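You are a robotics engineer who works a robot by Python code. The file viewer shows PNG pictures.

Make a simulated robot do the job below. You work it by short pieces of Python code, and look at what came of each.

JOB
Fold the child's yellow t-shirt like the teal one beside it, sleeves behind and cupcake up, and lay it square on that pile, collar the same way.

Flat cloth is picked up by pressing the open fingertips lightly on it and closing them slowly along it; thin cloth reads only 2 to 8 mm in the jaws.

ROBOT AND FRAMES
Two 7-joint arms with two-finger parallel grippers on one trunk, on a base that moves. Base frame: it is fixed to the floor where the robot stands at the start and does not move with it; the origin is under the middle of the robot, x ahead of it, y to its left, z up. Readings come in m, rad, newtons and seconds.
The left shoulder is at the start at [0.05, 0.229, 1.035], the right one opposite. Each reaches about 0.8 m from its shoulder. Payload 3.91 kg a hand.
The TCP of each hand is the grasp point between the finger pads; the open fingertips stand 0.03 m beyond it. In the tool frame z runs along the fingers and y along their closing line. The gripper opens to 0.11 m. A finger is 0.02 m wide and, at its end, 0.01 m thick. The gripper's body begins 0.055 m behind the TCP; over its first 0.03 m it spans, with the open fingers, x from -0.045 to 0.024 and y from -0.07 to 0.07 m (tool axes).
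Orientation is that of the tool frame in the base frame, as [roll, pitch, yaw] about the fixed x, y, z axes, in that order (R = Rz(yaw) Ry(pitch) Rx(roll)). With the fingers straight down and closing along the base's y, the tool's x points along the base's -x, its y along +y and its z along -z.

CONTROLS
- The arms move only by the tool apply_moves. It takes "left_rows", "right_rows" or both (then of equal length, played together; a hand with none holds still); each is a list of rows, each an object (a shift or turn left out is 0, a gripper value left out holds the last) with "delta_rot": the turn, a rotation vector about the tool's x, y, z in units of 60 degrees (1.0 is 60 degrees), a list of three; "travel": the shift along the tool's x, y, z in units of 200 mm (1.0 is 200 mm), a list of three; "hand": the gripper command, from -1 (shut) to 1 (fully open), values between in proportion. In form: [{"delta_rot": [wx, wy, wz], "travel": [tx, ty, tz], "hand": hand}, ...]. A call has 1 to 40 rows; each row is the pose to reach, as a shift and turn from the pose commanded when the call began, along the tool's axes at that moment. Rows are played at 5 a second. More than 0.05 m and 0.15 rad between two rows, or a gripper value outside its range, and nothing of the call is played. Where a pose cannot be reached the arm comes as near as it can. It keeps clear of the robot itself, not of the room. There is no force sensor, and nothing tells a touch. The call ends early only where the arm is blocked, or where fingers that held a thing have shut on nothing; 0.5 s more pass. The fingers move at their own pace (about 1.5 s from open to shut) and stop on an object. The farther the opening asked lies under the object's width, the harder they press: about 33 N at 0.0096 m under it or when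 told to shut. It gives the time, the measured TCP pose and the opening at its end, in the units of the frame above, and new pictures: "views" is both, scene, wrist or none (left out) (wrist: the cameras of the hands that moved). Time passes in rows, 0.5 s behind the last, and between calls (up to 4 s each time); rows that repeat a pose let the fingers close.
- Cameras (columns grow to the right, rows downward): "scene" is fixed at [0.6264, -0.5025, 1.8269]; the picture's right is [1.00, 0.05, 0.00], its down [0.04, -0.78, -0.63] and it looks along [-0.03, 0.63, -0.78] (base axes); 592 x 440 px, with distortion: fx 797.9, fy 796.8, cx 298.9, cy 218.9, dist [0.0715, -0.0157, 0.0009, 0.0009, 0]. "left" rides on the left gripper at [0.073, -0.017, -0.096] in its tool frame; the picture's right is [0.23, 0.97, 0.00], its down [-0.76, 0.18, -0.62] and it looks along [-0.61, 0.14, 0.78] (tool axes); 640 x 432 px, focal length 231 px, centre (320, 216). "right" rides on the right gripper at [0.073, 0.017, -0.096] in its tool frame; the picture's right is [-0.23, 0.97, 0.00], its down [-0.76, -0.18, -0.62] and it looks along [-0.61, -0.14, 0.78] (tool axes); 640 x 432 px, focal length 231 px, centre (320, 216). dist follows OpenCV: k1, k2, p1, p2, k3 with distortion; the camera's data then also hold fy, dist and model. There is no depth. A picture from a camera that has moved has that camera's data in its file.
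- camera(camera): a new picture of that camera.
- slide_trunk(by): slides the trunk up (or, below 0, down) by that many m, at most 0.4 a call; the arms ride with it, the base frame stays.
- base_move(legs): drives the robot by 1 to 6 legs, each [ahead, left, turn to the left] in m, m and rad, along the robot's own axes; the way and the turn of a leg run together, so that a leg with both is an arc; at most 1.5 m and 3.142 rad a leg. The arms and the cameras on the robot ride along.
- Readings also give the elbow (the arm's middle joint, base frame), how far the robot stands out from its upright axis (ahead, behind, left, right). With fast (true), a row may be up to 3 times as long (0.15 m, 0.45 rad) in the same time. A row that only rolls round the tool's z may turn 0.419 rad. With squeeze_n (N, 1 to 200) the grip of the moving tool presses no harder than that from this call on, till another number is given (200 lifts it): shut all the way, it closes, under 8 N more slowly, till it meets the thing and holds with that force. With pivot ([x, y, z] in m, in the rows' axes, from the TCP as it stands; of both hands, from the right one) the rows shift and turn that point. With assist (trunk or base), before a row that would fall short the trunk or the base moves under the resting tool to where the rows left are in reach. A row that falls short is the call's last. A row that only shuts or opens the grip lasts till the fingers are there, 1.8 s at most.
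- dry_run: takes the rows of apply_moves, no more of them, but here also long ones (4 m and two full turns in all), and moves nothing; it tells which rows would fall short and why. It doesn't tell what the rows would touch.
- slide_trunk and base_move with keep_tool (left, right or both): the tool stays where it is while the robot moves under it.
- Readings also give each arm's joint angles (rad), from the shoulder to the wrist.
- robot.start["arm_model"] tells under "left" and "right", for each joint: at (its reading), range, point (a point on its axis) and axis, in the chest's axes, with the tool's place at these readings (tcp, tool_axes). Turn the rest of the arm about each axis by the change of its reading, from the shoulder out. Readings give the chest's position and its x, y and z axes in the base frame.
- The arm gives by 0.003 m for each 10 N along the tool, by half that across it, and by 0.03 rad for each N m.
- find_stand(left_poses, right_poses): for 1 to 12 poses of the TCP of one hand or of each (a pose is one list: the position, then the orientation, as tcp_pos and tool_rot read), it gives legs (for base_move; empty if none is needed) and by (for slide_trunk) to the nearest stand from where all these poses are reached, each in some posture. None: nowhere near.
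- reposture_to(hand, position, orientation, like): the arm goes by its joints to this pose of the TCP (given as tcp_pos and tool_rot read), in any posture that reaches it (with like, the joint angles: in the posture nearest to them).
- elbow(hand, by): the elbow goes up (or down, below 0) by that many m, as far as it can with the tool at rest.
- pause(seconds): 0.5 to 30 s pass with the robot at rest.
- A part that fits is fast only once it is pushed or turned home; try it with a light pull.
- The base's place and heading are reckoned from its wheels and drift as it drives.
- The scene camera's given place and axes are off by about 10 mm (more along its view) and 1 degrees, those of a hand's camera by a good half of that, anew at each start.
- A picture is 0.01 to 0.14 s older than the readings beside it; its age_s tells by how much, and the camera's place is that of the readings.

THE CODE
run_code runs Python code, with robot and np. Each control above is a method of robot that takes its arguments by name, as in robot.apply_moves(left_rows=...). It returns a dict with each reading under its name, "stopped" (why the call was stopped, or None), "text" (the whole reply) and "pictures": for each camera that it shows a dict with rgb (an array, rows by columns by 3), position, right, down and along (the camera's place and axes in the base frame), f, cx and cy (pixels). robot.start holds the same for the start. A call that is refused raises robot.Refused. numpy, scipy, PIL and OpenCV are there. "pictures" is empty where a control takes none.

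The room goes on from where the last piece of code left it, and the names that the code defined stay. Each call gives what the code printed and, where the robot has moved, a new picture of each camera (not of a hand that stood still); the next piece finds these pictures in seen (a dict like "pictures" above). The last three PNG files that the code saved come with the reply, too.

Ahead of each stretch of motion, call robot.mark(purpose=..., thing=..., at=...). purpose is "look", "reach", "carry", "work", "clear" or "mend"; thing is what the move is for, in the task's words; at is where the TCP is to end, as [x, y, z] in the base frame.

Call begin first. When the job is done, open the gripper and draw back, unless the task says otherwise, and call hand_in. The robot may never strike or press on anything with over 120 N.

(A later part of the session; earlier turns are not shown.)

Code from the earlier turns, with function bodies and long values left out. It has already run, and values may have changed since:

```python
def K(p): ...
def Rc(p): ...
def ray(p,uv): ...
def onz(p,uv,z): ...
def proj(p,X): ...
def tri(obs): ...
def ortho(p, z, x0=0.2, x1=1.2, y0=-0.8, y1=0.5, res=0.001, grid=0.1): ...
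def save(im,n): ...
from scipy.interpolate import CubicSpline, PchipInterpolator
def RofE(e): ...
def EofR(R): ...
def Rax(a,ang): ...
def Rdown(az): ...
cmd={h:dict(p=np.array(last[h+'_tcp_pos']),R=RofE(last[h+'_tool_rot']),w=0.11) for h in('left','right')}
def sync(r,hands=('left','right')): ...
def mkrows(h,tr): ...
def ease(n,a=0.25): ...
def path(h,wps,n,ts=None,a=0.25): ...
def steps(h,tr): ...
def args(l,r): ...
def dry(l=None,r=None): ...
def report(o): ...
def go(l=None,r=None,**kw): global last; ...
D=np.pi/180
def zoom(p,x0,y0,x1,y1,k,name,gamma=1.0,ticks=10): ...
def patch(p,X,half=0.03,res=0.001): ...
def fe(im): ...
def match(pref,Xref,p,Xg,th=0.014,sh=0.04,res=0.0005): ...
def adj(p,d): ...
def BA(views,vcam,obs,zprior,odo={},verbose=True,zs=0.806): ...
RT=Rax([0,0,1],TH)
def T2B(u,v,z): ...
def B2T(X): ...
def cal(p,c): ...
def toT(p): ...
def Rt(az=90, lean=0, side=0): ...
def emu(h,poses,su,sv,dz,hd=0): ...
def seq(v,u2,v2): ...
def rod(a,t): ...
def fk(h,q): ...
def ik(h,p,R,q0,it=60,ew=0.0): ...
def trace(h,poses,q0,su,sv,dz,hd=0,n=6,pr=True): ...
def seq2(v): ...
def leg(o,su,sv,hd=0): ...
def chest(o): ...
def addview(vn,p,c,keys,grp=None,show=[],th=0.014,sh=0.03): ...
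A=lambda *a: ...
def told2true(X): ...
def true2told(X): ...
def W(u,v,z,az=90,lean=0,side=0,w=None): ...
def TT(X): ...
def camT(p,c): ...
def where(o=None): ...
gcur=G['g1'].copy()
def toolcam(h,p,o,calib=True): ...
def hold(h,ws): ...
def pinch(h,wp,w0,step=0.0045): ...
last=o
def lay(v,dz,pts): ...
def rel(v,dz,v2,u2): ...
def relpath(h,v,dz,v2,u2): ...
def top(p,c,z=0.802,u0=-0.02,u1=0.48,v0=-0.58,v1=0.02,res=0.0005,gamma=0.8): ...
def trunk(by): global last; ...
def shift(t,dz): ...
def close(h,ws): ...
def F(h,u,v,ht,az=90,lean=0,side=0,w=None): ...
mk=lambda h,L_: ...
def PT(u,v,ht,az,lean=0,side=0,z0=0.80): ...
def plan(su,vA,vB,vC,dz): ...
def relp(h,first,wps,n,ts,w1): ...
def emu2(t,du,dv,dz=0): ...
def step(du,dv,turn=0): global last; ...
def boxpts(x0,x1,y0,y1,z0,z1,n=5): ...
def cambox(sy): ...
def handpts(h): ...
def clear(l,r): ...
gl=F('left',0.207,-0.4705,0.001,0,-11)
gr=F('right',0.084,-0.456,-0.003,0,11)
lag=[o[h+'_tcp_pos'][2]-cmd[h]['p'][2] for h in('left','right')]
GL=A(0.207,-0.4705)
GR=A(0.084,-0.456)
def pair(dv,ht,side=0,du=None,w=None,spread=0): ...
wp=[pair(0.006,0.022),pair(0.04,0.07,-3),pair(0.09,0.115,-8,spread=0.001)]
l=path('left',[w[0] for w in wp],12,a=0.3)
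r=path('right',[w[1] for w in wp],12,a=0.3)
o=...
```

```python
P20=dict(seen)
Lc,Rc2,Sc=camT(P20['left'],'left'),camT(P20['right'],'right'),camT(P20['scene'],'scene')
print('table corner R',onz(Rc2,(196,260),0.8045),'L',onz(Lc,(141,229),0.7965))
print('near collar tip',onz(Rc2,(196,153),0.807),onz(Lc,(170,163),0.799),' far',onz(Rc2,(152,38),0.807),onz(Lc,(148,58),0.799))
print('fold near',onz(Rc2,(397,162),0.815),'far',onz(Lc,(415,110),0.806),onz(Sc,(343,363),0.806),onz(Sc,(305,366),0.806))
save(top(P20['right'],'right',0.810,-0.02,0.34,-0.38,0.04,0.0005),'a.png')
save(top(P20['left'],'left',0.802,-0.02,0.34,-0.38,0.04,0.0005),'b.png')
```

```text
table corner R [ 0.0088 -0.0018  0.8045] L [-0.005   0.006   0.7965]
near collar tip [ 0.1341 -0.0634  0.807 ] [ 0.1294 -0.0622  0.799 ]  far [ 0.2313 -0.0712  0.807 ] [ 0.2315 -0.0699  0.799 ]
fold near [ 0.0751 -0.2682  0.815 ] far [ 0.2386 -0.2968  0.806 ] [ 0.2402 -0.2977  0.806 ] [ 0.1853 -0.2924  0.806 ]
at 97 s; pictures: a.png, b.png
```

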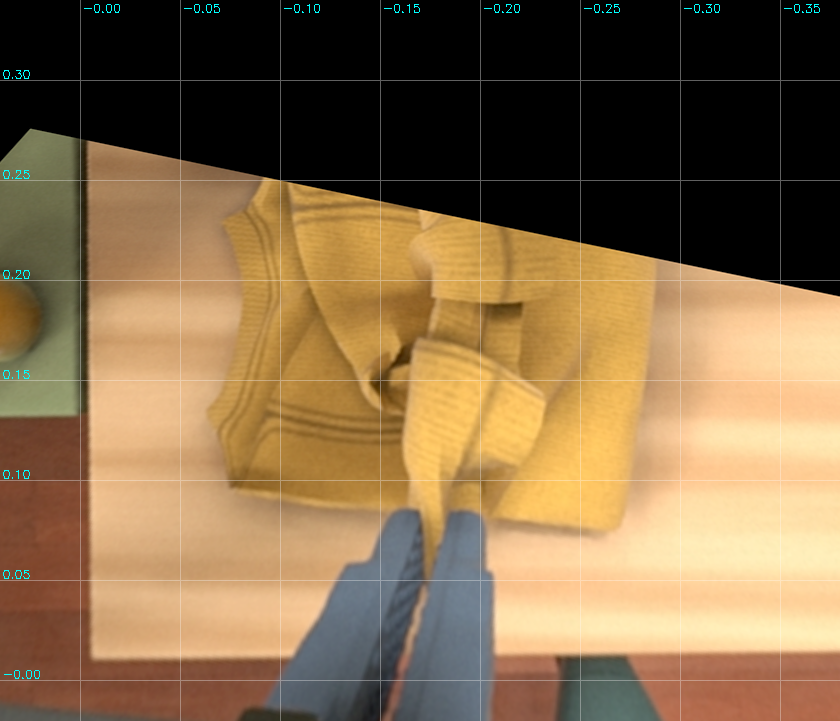

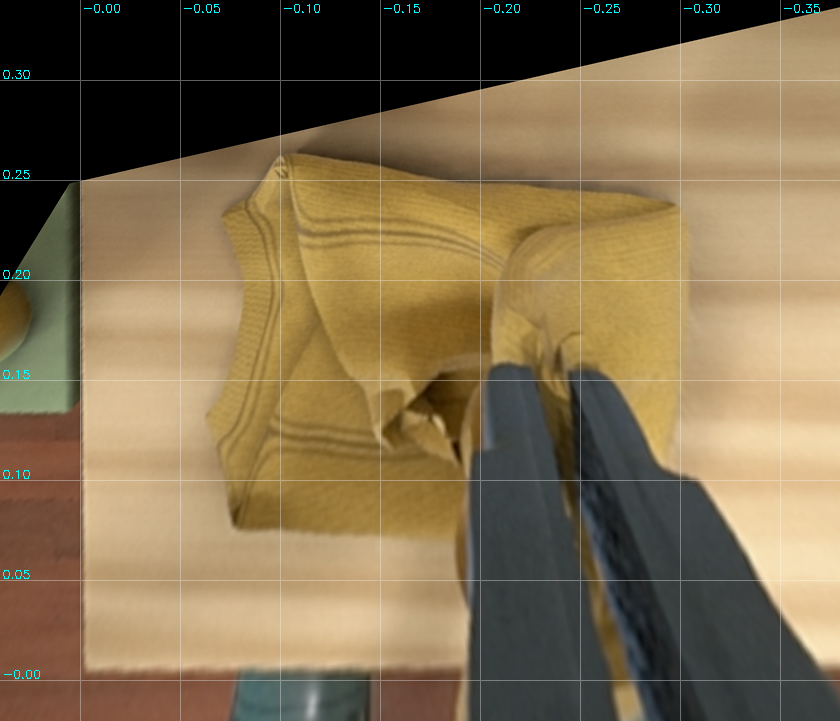

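```python
wp=[pair(0.305,0.085,-14,du=0.026),pair(0.332,0.052,-19,du=0.029),pair(0.343,0.032,-22,du=0.030)]
l=path('left',[w[0] for w in wp],11,a=0.3);r=path('right',[w[1] for w in wp],11,a=0.3);print(clear(l,r).min())
o=dry(l,r)
if 'every row' in o['text']:
    o=go(l,r,views='both');where();P21=o['pictures']
    save(top(P21['right'],'right',0.810,-0.02,0.34,-0.38,0.04,0.0005),'a.png')
    save(top(P21['left'],'left',0.804,-0.02,0.34,-0.38,0.04,0.0005),'b.png')
    save(top(P21['scene'],'scene',0.806,-0.02,0.34,-0.38,0.04,0.0005),'c.png')
```

```text
0.036
left 11 (np.float64(0.0142), 0.033)
right 11 (np.float64(0.0142), 0.033)
every row is in reach
stopped None clock 100.1 chest [0.1853, 0.0428, 1.1631]
left [0.6323 0.2461 0.8581] err mm [ 0.8957 -0.9058  0.7955] rot [0.0058 0.0062 0.001 ] w 0.0062 q [1.349, 0.532, -1.653, 1.391, 1.834, -1.211, -2.421] elbow [0.4051, 0.4789, 1.1012]
right [0.4979 0.2269 0.8645] err mm [ 0.4755 -1.7728 -0.3045] rot [ 0.003  -0.0065  0.005 ] w 0.0055 q [1.492, -0.325, -1.915, 1.389, -1.726, 1.653, 1.71] elbow [0.5391, 0.016, 1.1341]
left table [ 0.2434 -0.1176  0.8581] cmd [ 0.2427 -0.1165  0.8573]
right table [ 0.1083 -0.1038  0.8645] cmd [ 0.1083 -0.102   0.8648]
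at 100 s; pictures: scene, right, left, a.png, b.png, c.png
```

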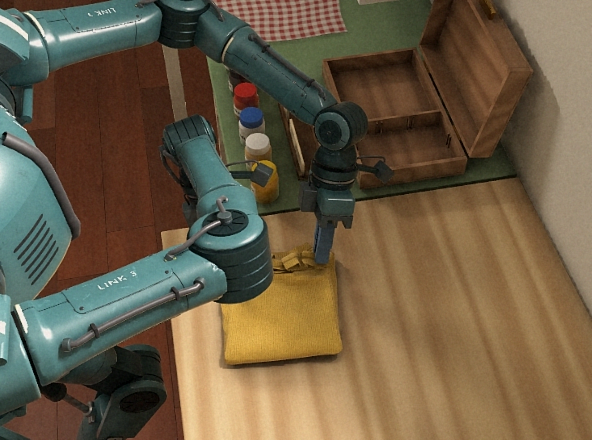

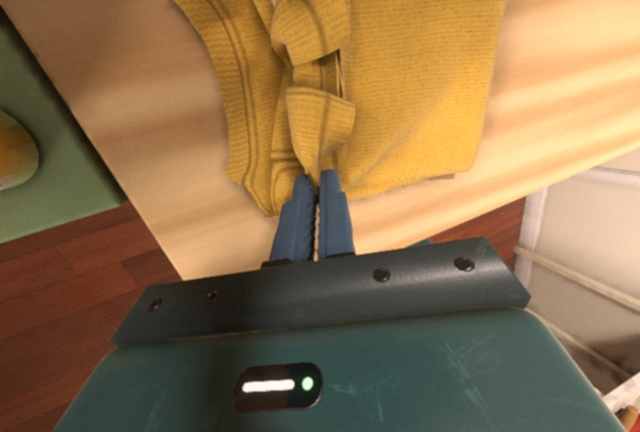

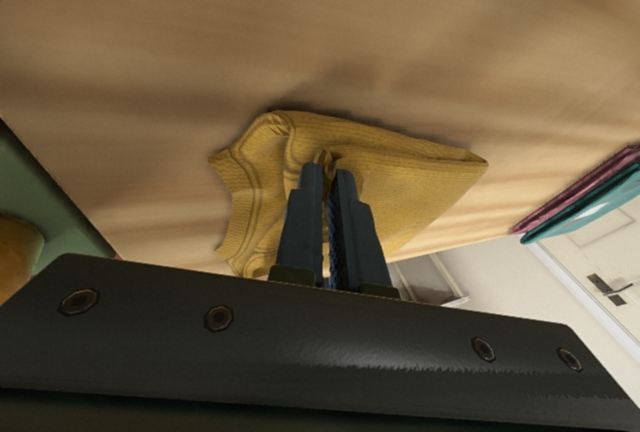

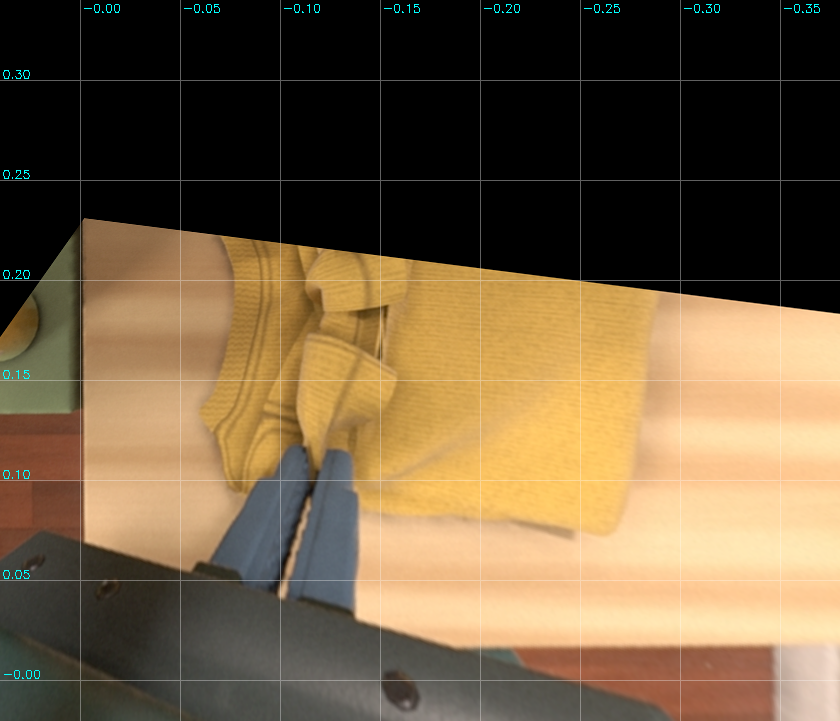

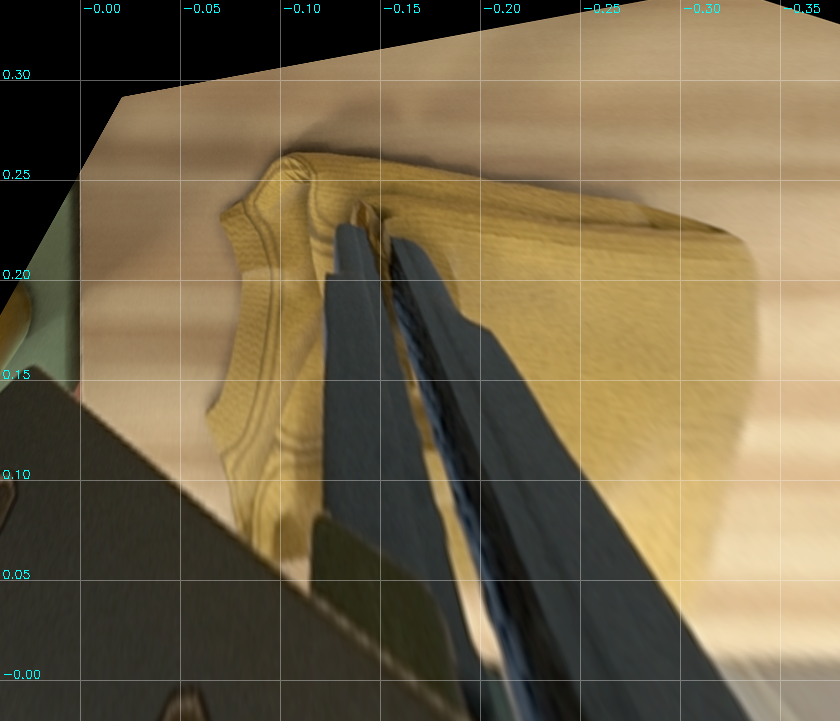

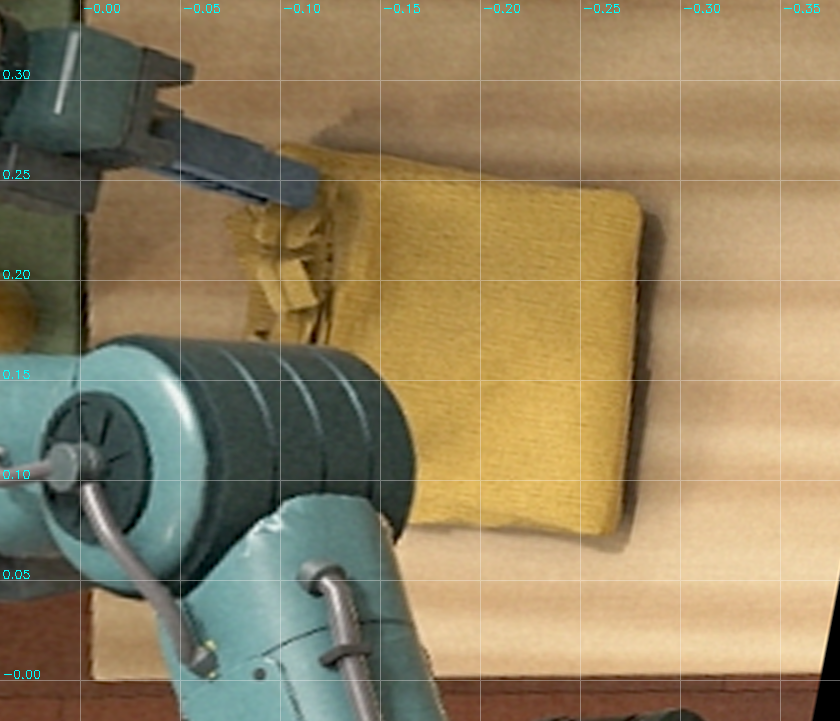

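```python
w=pair(0.327,0.028,-22,du=0.029)
o=go(path('left',[w[0]],4,a=0.4),path('right',[w[1]],4,a=0.4),views='both');where();P22=o['pictures']
save(top(P22['scene'],'scene',0.806,-0.02,0.34,-0.38,0.04,0.0005),'c.png')
zoom(P22['left'],180,80,520,290,3,'b.png',0.7)
```

```text
stopped None clock 104.5 chest [0.1854, 0.0426, 1.1631]
left [0.6355 0.2298 0.8539] err mm [ 1.2099 -1.4365  0.5955] rot [0.0058 0.0062 0.001 ] w 0.006 q [1.339, 0.49, -1.651, 1.372, 1.82, -1.201, -2.396] elbow [0.412, 0.469, 1.0971]
right [0.5013 0.2115 0.86  ] err mm [ 0.9896 -1.4035 -0.8045] rot [ 0.003  -0.0065  0.005 ] w 0.0055 q [1.494, -0.279, -1.927, 1.454, -1.737, 1.641, 1.735] elbow [0.547, 0.0051, 1.1341]
left table [ 0.2426 -0.1342  0.8539] cmd [ 0.2417 -0.1325  0.8533]
right table [ 0.1079 -0.1196  0.86  ] cmd [ 0.1073 -0.118   0.8608]
at 105 s; pictures: scene, right, left, c.png, b.png
```

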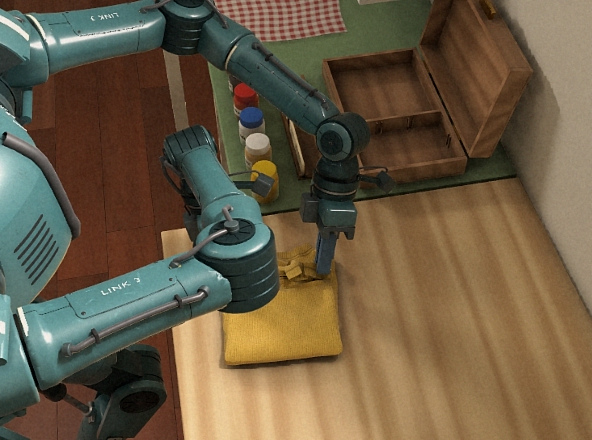

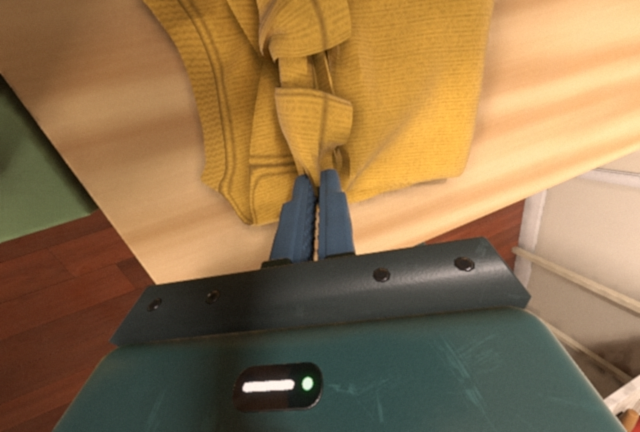

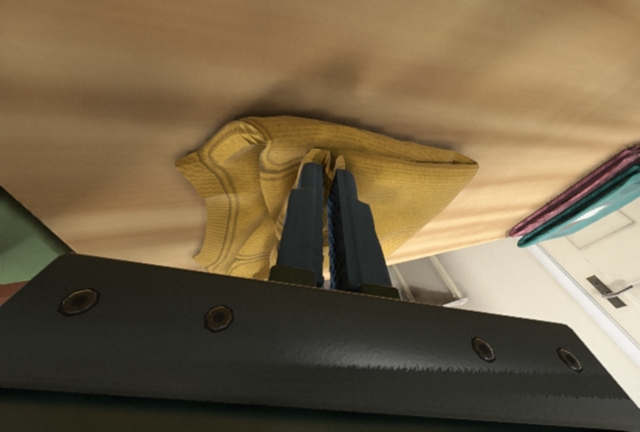

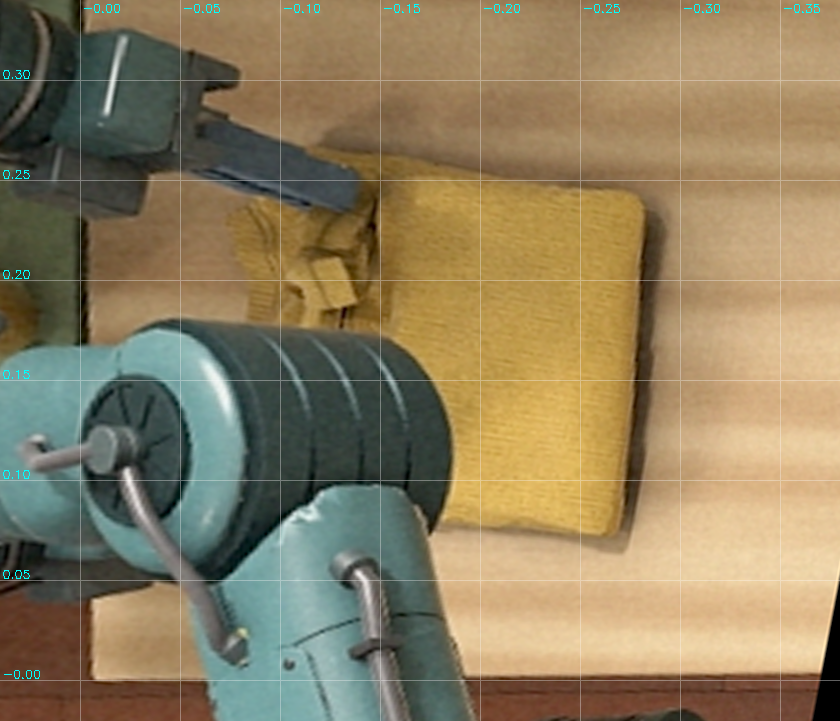

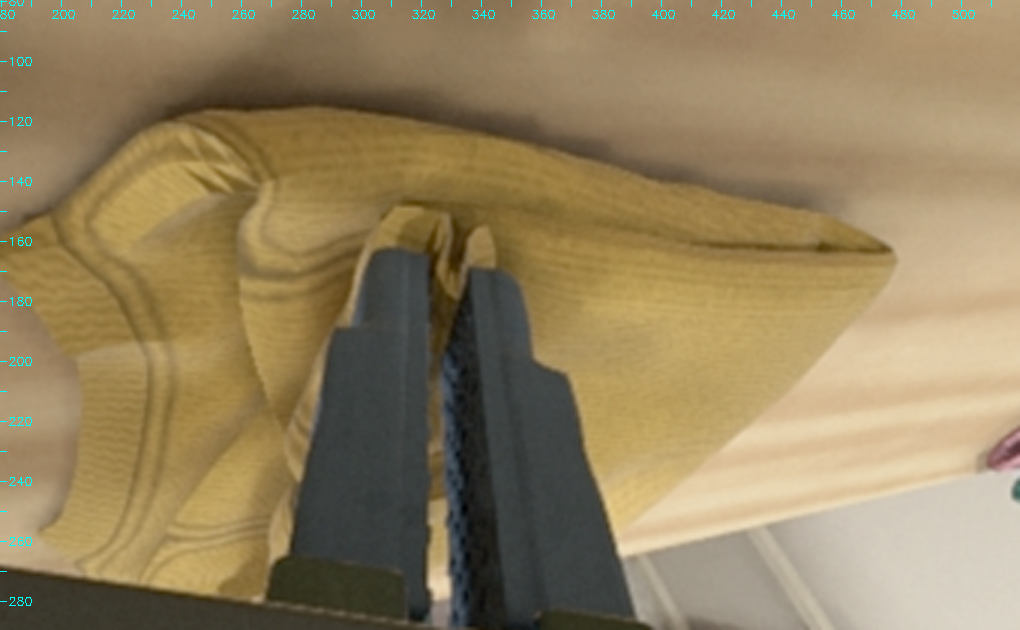

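```python
def pk(dv,ht,side,w): return pair(dv,ht,side,du=0.029+0.07*(dv-0.33),w=w)
fs=[pk(0.335,0.028,-21,None),pk(0.343,0.028,-19,0.016),pk(0.352,0.029,-16,0.026),pk(0.362,0.030,-13,0.030),pk(0.371,0.033,-10,None),pk(0.377,0.042,-8,None)]
ts=[0,0.25,0.6,1]
l=relp('left',[f[0] for f in fs],[F('left',0.238,-0.10,0.08,0,-11,-4),F('left',0.233,-0.17,0.115,-2,-11,0,w=0.036),F('left',0.228,-0.24,0.10,-4,-11,0,w=0.04)],12,ts,0.03)
r=relp('right',[f[1] for f in fs],[F('right',0.113,-0.086,0.08,0,11,-4),F('right',0.104,-0.158,0.115,-2,11,0,w=0.036),F('right',0.096,-0.228,0.10,-4,11,0,w=0.04)],12,ts,0.03)
print(clear(l,r).min());o=dry(l,r)
if 'every row' in o['text']:
    robot.mark(purpose="clear",thing="yellow t-shirt's hem",at=l[-1][0].tolist())
    o=go(l,r,views='both');where();P23=o['pictures']
    save(top(P23['right'],'right',0.818,-0.02,0.34,-0.38,0.04,0.0005),'a.png')
    save(top(P23['left'],'left',0.810,-0.02,0.34,-0.38,0.04,0.0005),'b.png')
```

```text
0.035
left 18 (np.float64(0.0294), 0.052)
right 18 (np.float64(0.0302), 0.052)
every row is in reach
stopped None clock 109.2 chest [0.1853, 0.0425, 1.1638]
left [0.6542 0.1245 0.9282] err mm [ 1.7561 -0.4467  0.7512] rot [ 0.006  -0.0005  0.0066] w 0.0401 q [1.553, 0.037, -1.714, 1.15, 1.78, -1.522, -2.115] elbow [0.4812, 0.3451, 1.155]
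right [0.5109 0.1009 0.9343] err mm [ 0.5679 -1.1182 -0.6488] rot [ 0.0013 -0.0074  0.0077] w 0.0405 q [1.593, 0.344, -1.747, 2.168, -1.843, 1.473, 1.918] elbow [0.6009, -0.177, 1.1671]
left table [ 0.2353 -0.2409  0.9282] cmd [ 0.2337 -0.24    0.9274]
right table [ 0.0906 -0.2292  0.9343] cmd [ 0.0903 -0.228   0.9349]
at 109 s; pictures: scene, right, left, a.png, b.png
```

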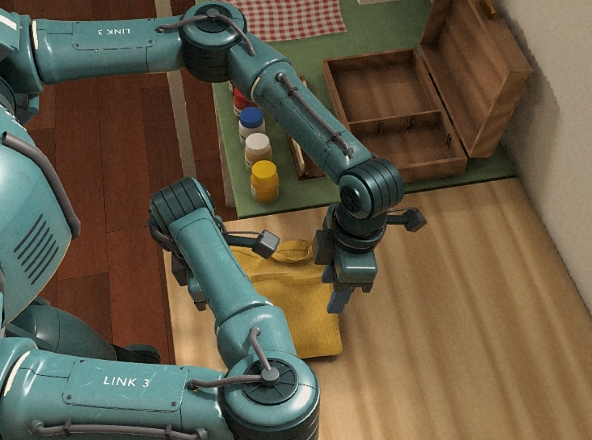

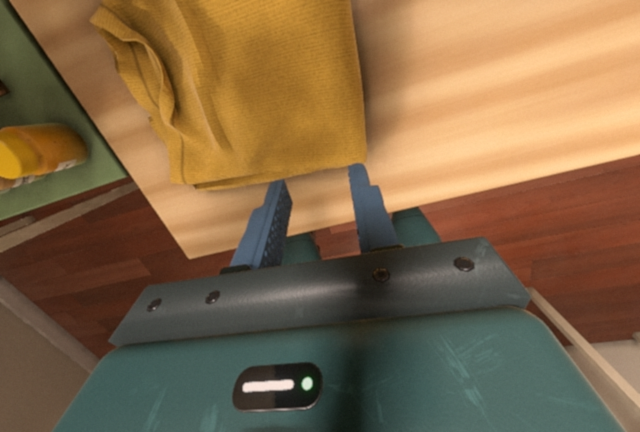

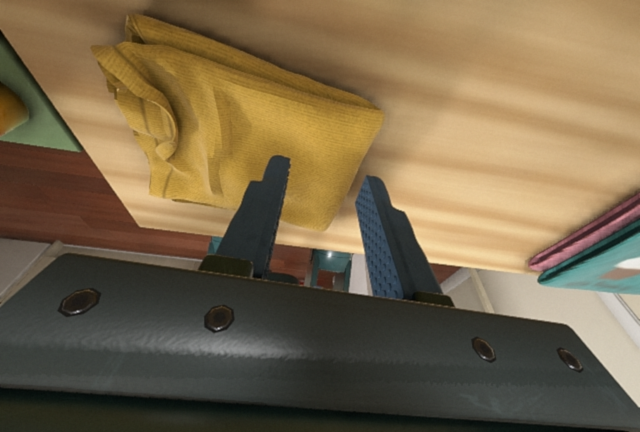

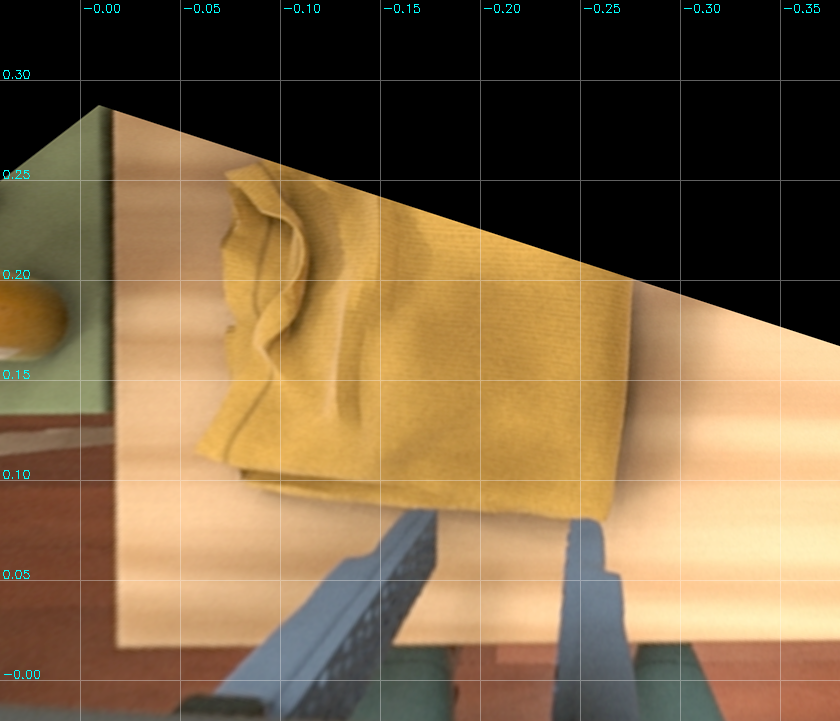

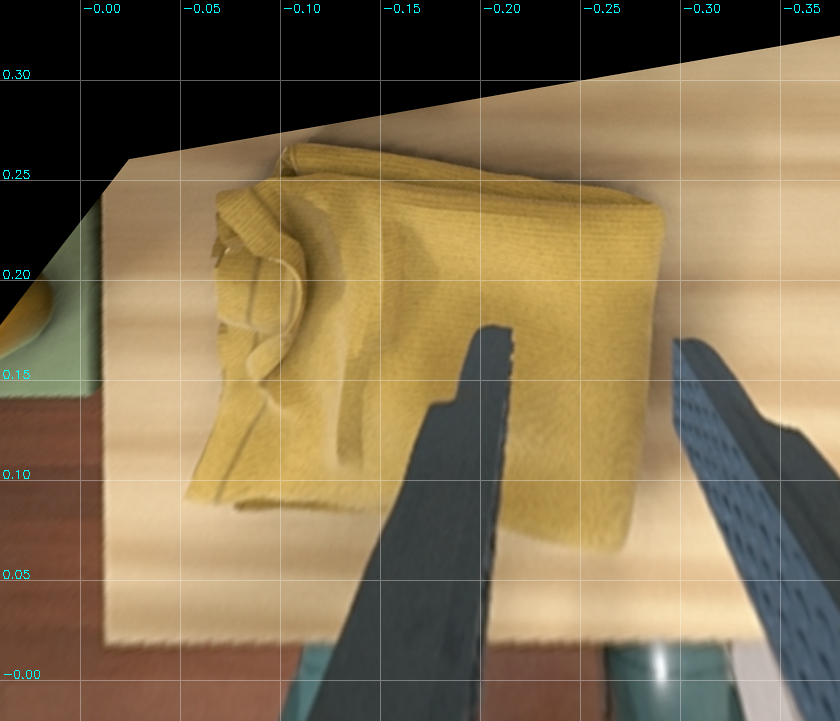

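```python
l=path('left',[F('left',0.226,-0.278,0.045,-4.7,-11,3)],7,a=0.4);r=path('right',[F('right',0.093,-0.261,0.045,-4.7,11,3)],7,a=0.4)
print(clear(l,r).min())
o=dry(l+[F('left',0.226,-0.28,0.003,-4.7,-11,3)],r+[F('right',0.093,-0.261,0.003,-4.7,11,3)])
if 'every row' in o['text']:
    robot.mark(purpose="reach",thing="folded yellow t-shirt",at=F('left',0.226,-0.28,0.003,-4.7,-11,3)[0].tolist())
    o=go(l,r,views='both');where();P24=o['pictures']
    save(top(P24['right'],'right',0.818,0.0,0.25,-0.38,-0.13,0.0003),'a.png')
    save(top(P24['left'],'left',0.810,0.05,0.30,-0.38,-0.13,0.0003),'b.png')
```

```text
0.043
left 8 (np.float64(0.042), 0.012)
right 8 (np.float64(0.042), 0.013)
every row is in reach
stopped None clock 111.0 chest [0.1855, 0.0426, 1.1626]
left [0.6617 0.086  0.8723] err mm [ 1.6667 -0.0892 -0.1085] rot [0.0055 0.0046 0.0037] w 0.0401 q [1.459, -0.159, -1.787, 0.901, 1.751, -1.494, -2.173] elbow [0.486, 0.284, 1.1239]
right [0.5169 0.0665 0.8786] err mm [ 1.1542 -1.2722 -1.3085] rot [ 0.0014 -0.0052  0.0042] w 0.0405 q [1.499, 0.485, -1.874, 2.227, -2.04, 1.342, 1.916] elbow [0.5952, -0.2219, 1.137]
left table [ 0.2333 -0.28    0.8723] cmd [ 0.2317 -0.2795  0.8724]
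right table [ 0.0881 -0.2641  0.8786] cmd [ 0.0873 -0.2625  0.8799]
at 111 s; pictures: scene, right, left, a.png, b.png
```

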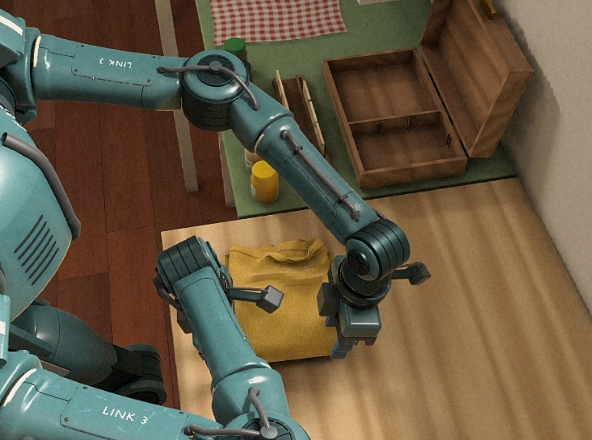

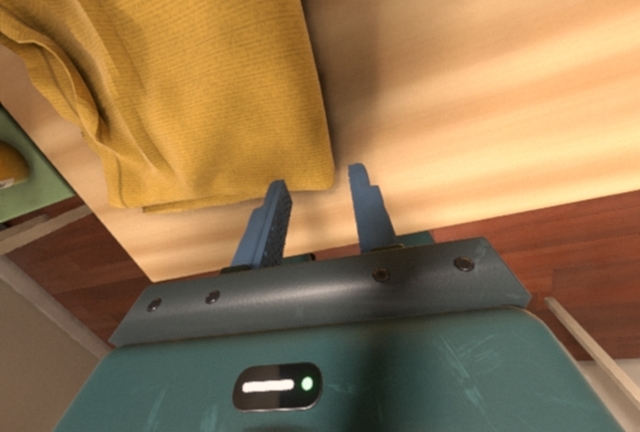

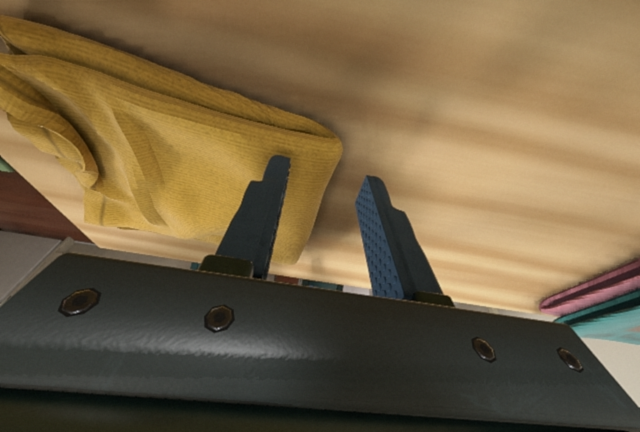

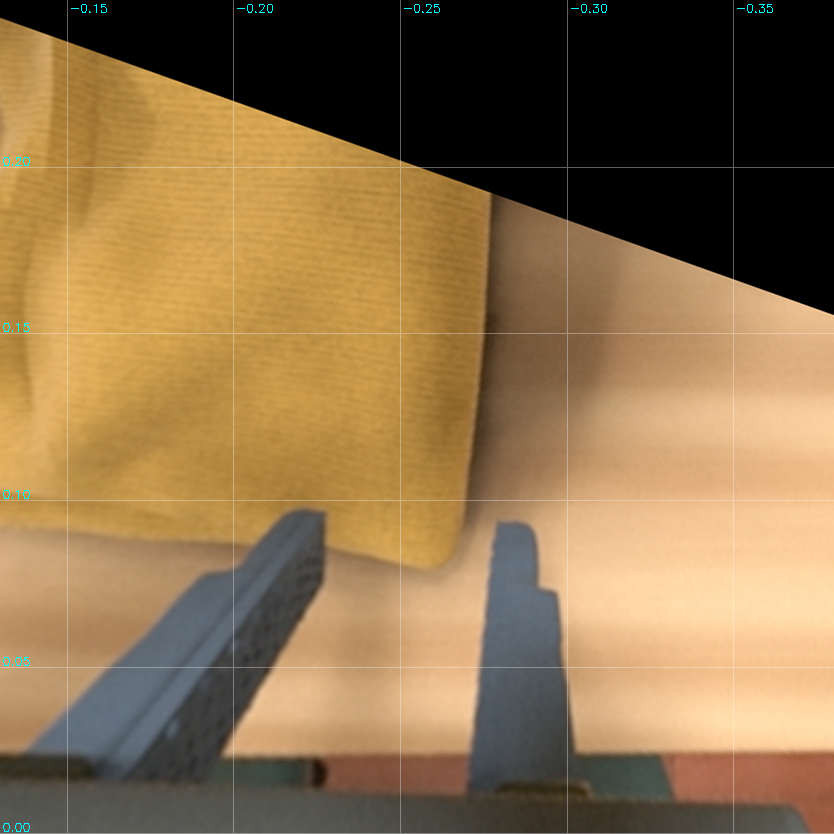

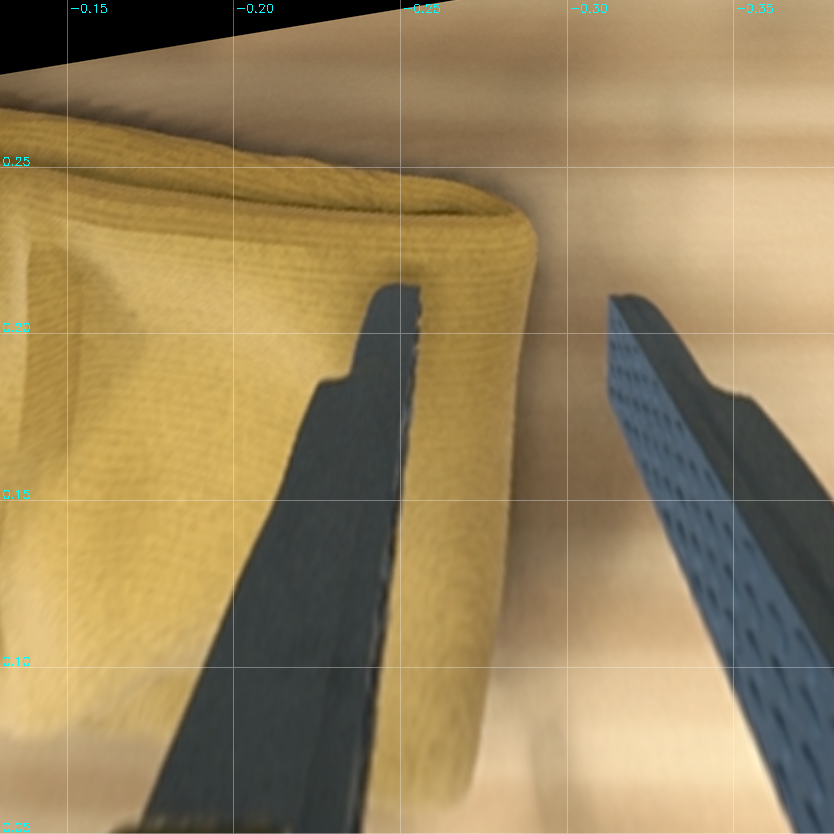

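```python
for h in cmd: cmd[h]['p']=np.array(last[h+'_tcp_pos'])
gl=F('left',0.224,-0.277,0.0046,-4.7,-11,3,w=0.037);gr=F('right',0.098,-0.260,0.001,-4.7,11,3,w=0.037)
l=path('left',[F('left',0.224,-0.277,0.03,-4.7,-11,3,w=0.037),gl],7,a=0.4);r=path('right',[F('right',0.098,-0.260,0.028,-4.7,11,3,w=0.037),gr],7,a=0.4);print(clear(l,r).min())
o=go(l,r,views='wrist');where();P25=o['pictures']
lag=[o[h+'_tcp_pos'][2]-cmd[h]['p'][2] for h in('left','right')];print(lag)
zoom(P25['left'],220,90,420,280,5,'b.png',0.6);zoom(P25['right'],220,100,420,260,5,'c.png',0.6)
```

```text
0.036
stopped None clock 112.8 chest [0.185, 0.0427, 1.1627]
left [0.6572 0.0861 0.8342] err mm [-0.6512 -0.4777  2.1915] rot [0.0074 0.0049 0.0033] w 0.0372 q [1.382, -0.173, -1.81, 0.862, 1.703, -1.445, -2.19] elbow [0.4821, 0.2789, 1.1018]
right [0.5203 0.0705 0.8371] err mm [-0.0574  0.5521  1.1915] rot [ 0.0017 -0.0071  0.0042] w 0.0375 q [1.41, 0.461, -1.929, 2.149, -2.152, 1.293, 1.909] elbow [0.5921, -0.216, 1.1101]
left table [ 0.229  -0.2788  0.8342] cmd [ 0.2297 -0.2785  0.832 ]
right table [ 0.0924 -0.261   0.8371] cmd [ 0.0923 -0.2615  0.8359]
[np.float64(0.0021915430747364573), np.float64(0.0011915430747363454)]
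at 113 s; pictures: scene, right, left, b.png, c.png
```

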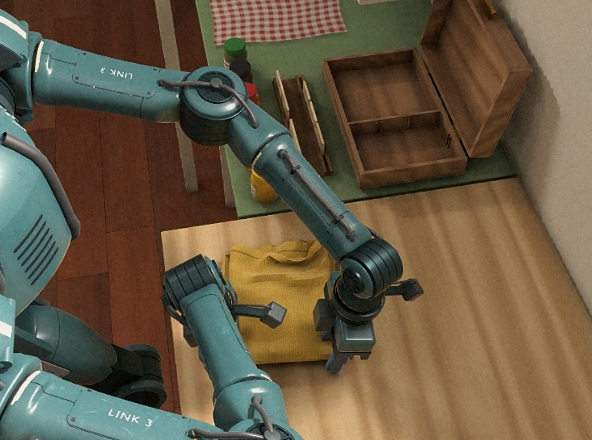

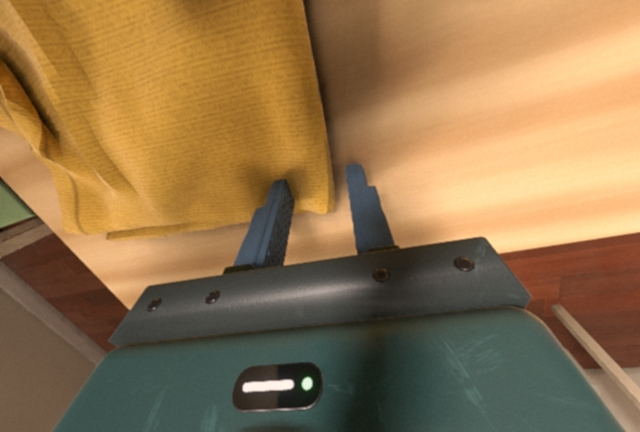

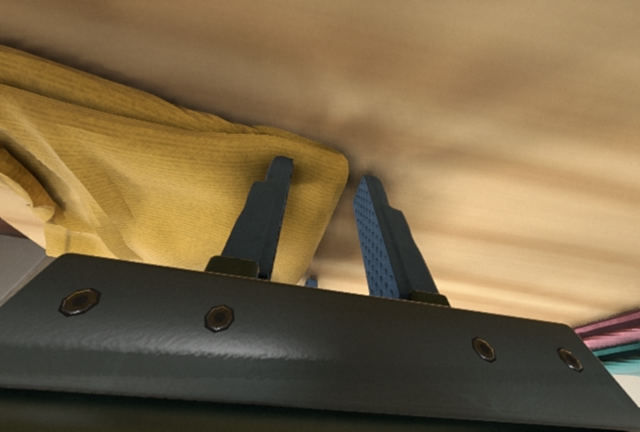

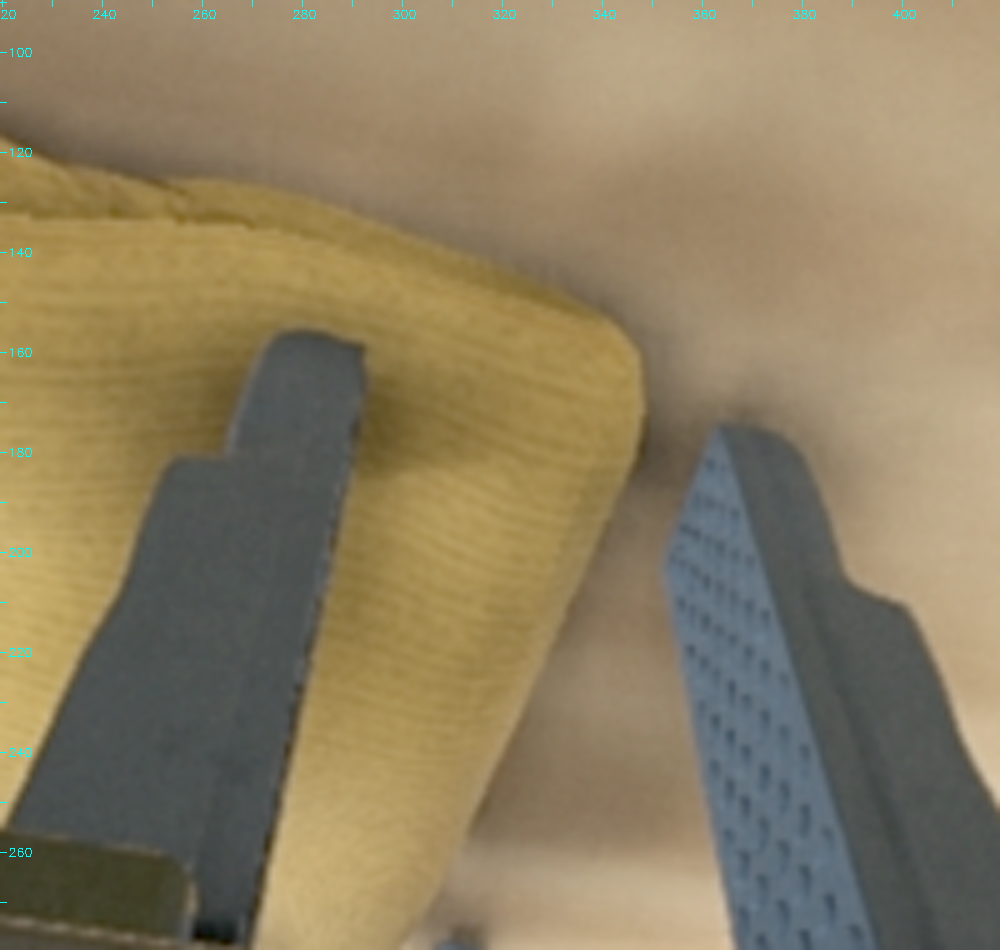

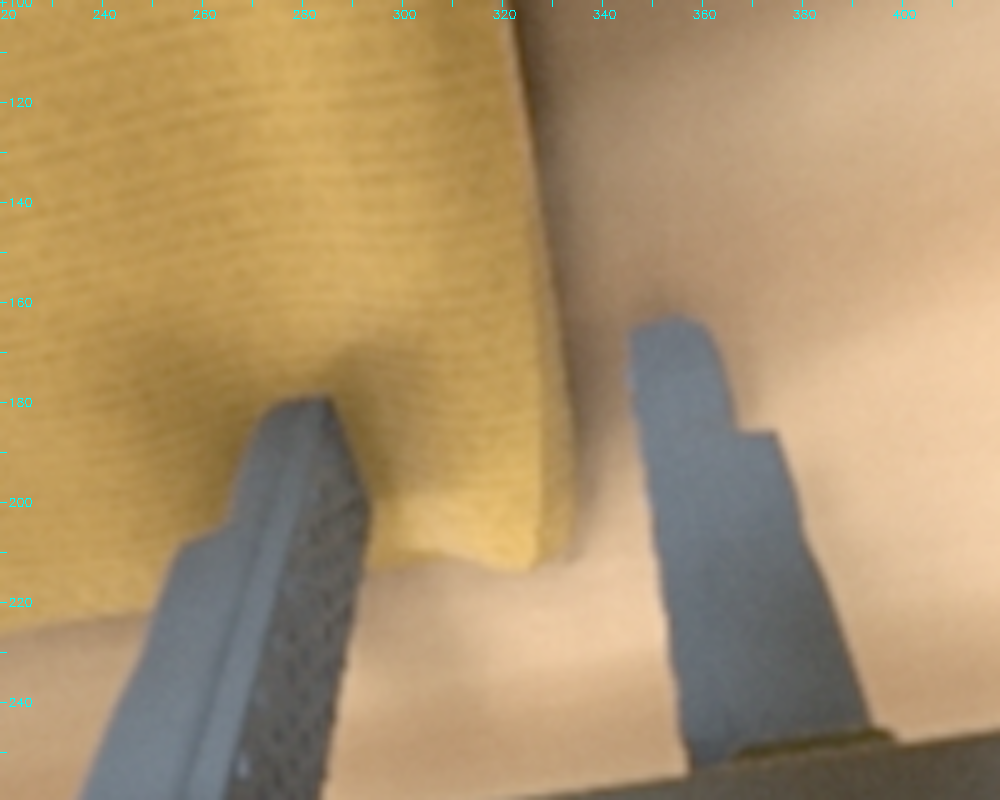

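```python
gr=F('right',0.098,-0.260,-0.0005,-4.7,11,3);gl=F('left',0.224,-0.277,0.0042,-4.7,-11,3)
ws=[None,0.030,0.023,0.016,0.0]
o=go([(gl[0],gl[1],w) for w in ws],[(gr[0],gr[1],w) for w in ws],views='wrist');P26=o['pictures']
zoom(P26['left'],220,90,420,280,5,'b.png',0.6);zoom(P26['right'],220,100,420,260,5,'c.png',0.6)
```

```text
stopped None clock 114.9 chest [0.1846, 0.0425, 1.1632]
left [0.6578 0.0866 0.8349] err mm [-0.0512  0.0223  3.2915] rot [ 0.0083 -0.      0.0023] w 0.0057 q [1.384, -0.171, -1.808, 0.864, 1.698, -1.443, -2.189] elbow [0.4819, 0.28, 1.1018]
right [0.5204 0.071  0.8376] err mm [0.0426 1.0521 3.1915] rot [ 0.0092 -0.011   0.0066] w 0.006 q [1.422, 0.461, -1.943, 2.152, -2.157, 1.276, 1.916] elbow [0.5928, -0.2161, 1.113]
at 115 s; pictures: scene, right, left, b.png, c.png
```

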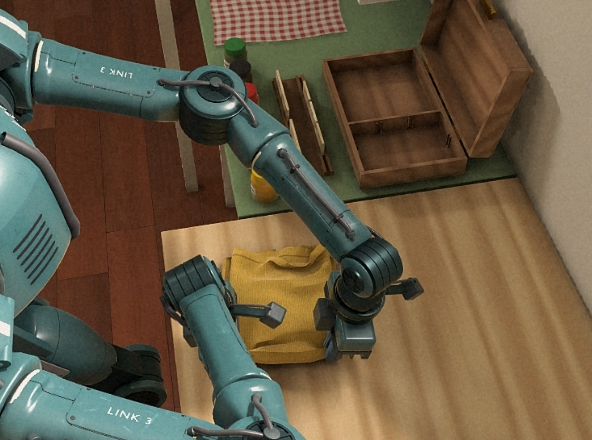

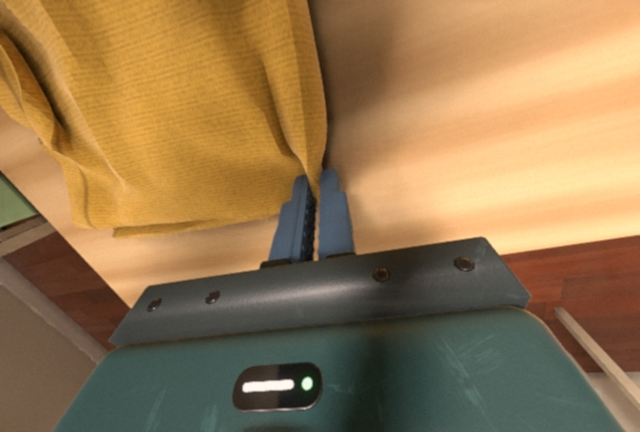

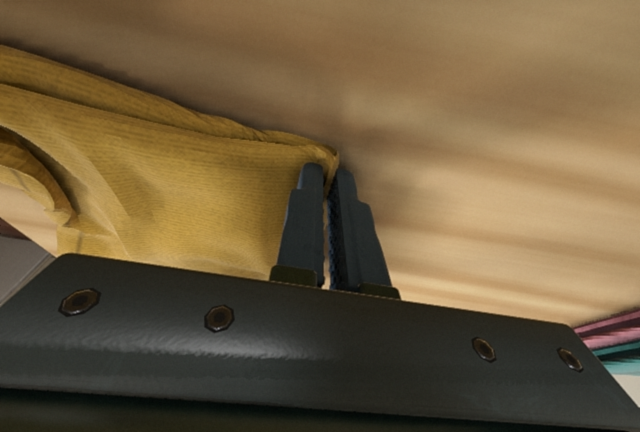

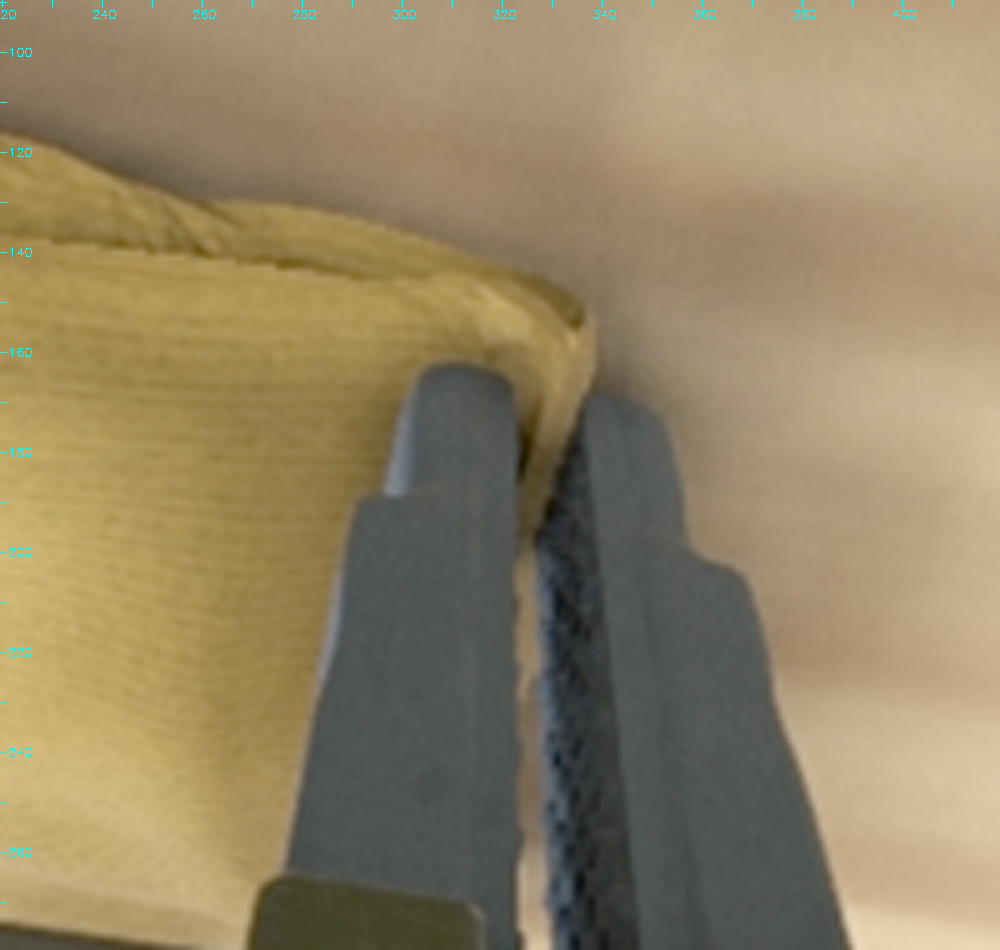

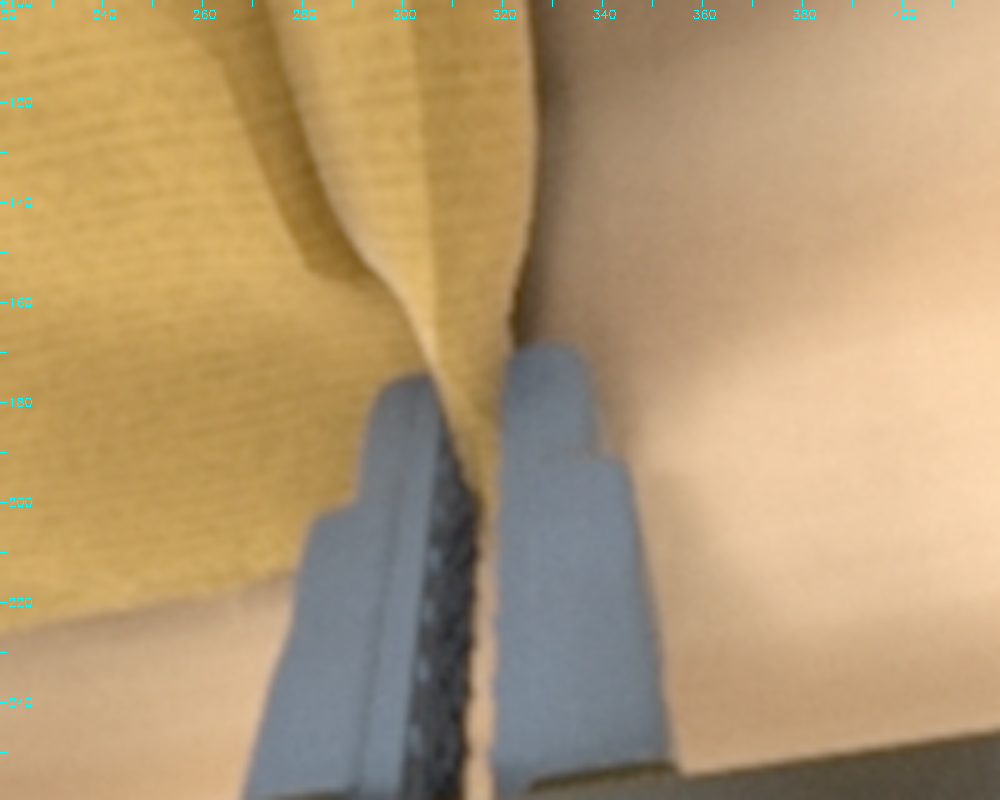

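```python
Rb2t=lambda R:RT.T@Rax([0,0,1],gcur[2])@R
G0={h:(TT(last[h+'_tcp_pos']+0.03*cmd[h]['R'][:,2]),Rb2t(cmd[h]['R'])) for h in cmd}
ZO={'left':0.0,'right':0.004}
C0=(G0['left'][0]+G0['right'][0]-[0,0,ZO['right']])/2;print(G0['left'][0],G0['right'][0],C0)
AX0=Rax([0,0,1],-4.7*D)@A(1,0,0)
def both(u,v,z,dpsi=0,lean=-3,w=None,spread=0):
    M=Rax([0,0,1],dpsi*D)@Rax(AX0,-(lean+3)*D);out=[]
    for h,s_ in(('left',1),('right',-1)):
        p=A(u,v,z+ZO[h])+M@(G0[h][0]-[0,0,ZO[h]]-C0+s_*spread*AX0);R=M@G0[h][1]
        out.append((true2told(T2B(*(p-0.03*R[:,2]))),Rax([0,0,1],-gcur[2])@RT@R,w))
    return out
def bpath(pts,n,a=0.25,ts=None):
    # pts: rows of (u,v,z,dpsi,lean), the first is where the hands are
    pts=np.array(pts,float)
    if ts is None:
        d=np.maximum(np.linalg.norm(np.diff(pts[:,:3],axis=0),axis=1),np.abs(np.diff(pts[:,3]))*D/7);ts=np.r_[0,np.cumsum(d)]/d.sum()
    Q=PchipInterpolator(ts,pts)(np.clip(ease(n,a),0,1));w=[both(*q) for q in Q]
    return [x[0] for x in w],[x[1] for x in w]
z0=C0[2]
pl=[(C0[0],C0[1],z0,0,-3),(C0[0]+0.001,C0[1]+0.006,z0+0.05,0,-3),(0.167,-0.235,z0+0.14,0,0),(0.171,-0.215,z0+0.235,0,3)]
l,r=bpath(pl,17);print(clear(l,r).min());o=dry(l,r)
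if 'every row' in o['text']:
    robot.mark(purpose="carry",thing="folded yellow t-shirt",at=W(0.05,-0.63,0.865)[0].tolist())
    o=go(l,r,views='both');where();P27=o['pictures']
```

```text
[ 0.224  -0.277   0.8055] [ 0.0983 -0.259   0.8082] [ 0.1611 -0.268   0.8048]
0.035
left 17 (np.float64(0.0187), 0.013)
right 17 (np.float64(0.0186), 0.013)
every row is in reach
stopped None clock 118.8 chest [0.1853, 0.0425, 1.1643]
left [0.6545 0.1428 1.0709] err mm [ 0.3946 -0.7233  0.6549] rot [0.0042 0.0044 0.0067] w 0.0053 q [1.766, 0.103, -1.569, 1.155, 1.943, -1.726, -2.142] elbow [0.4699, 0.3629, 1.224]
right [0.5153 0.1274 1.0724] err mm [-1.4332 -0.353   0.1462] rot [ 0.0041 -0.0065  0.0059] w 0.0059 q [1.848, 0.253, -1.499, 2.004, -1.447, 1.669, 1.829] elbow [0.589, -0.1521, 1.2489]
left table [ 0.24   -0.2232  1.0709] cmd [ 0.2398 -0.2224  1.0702]
right table [ 0.1012 -0.2046  1.0724] cmd [ 0.1027 -0.2046  1.0723]
at 119 s; pictures: scene, right, left
```

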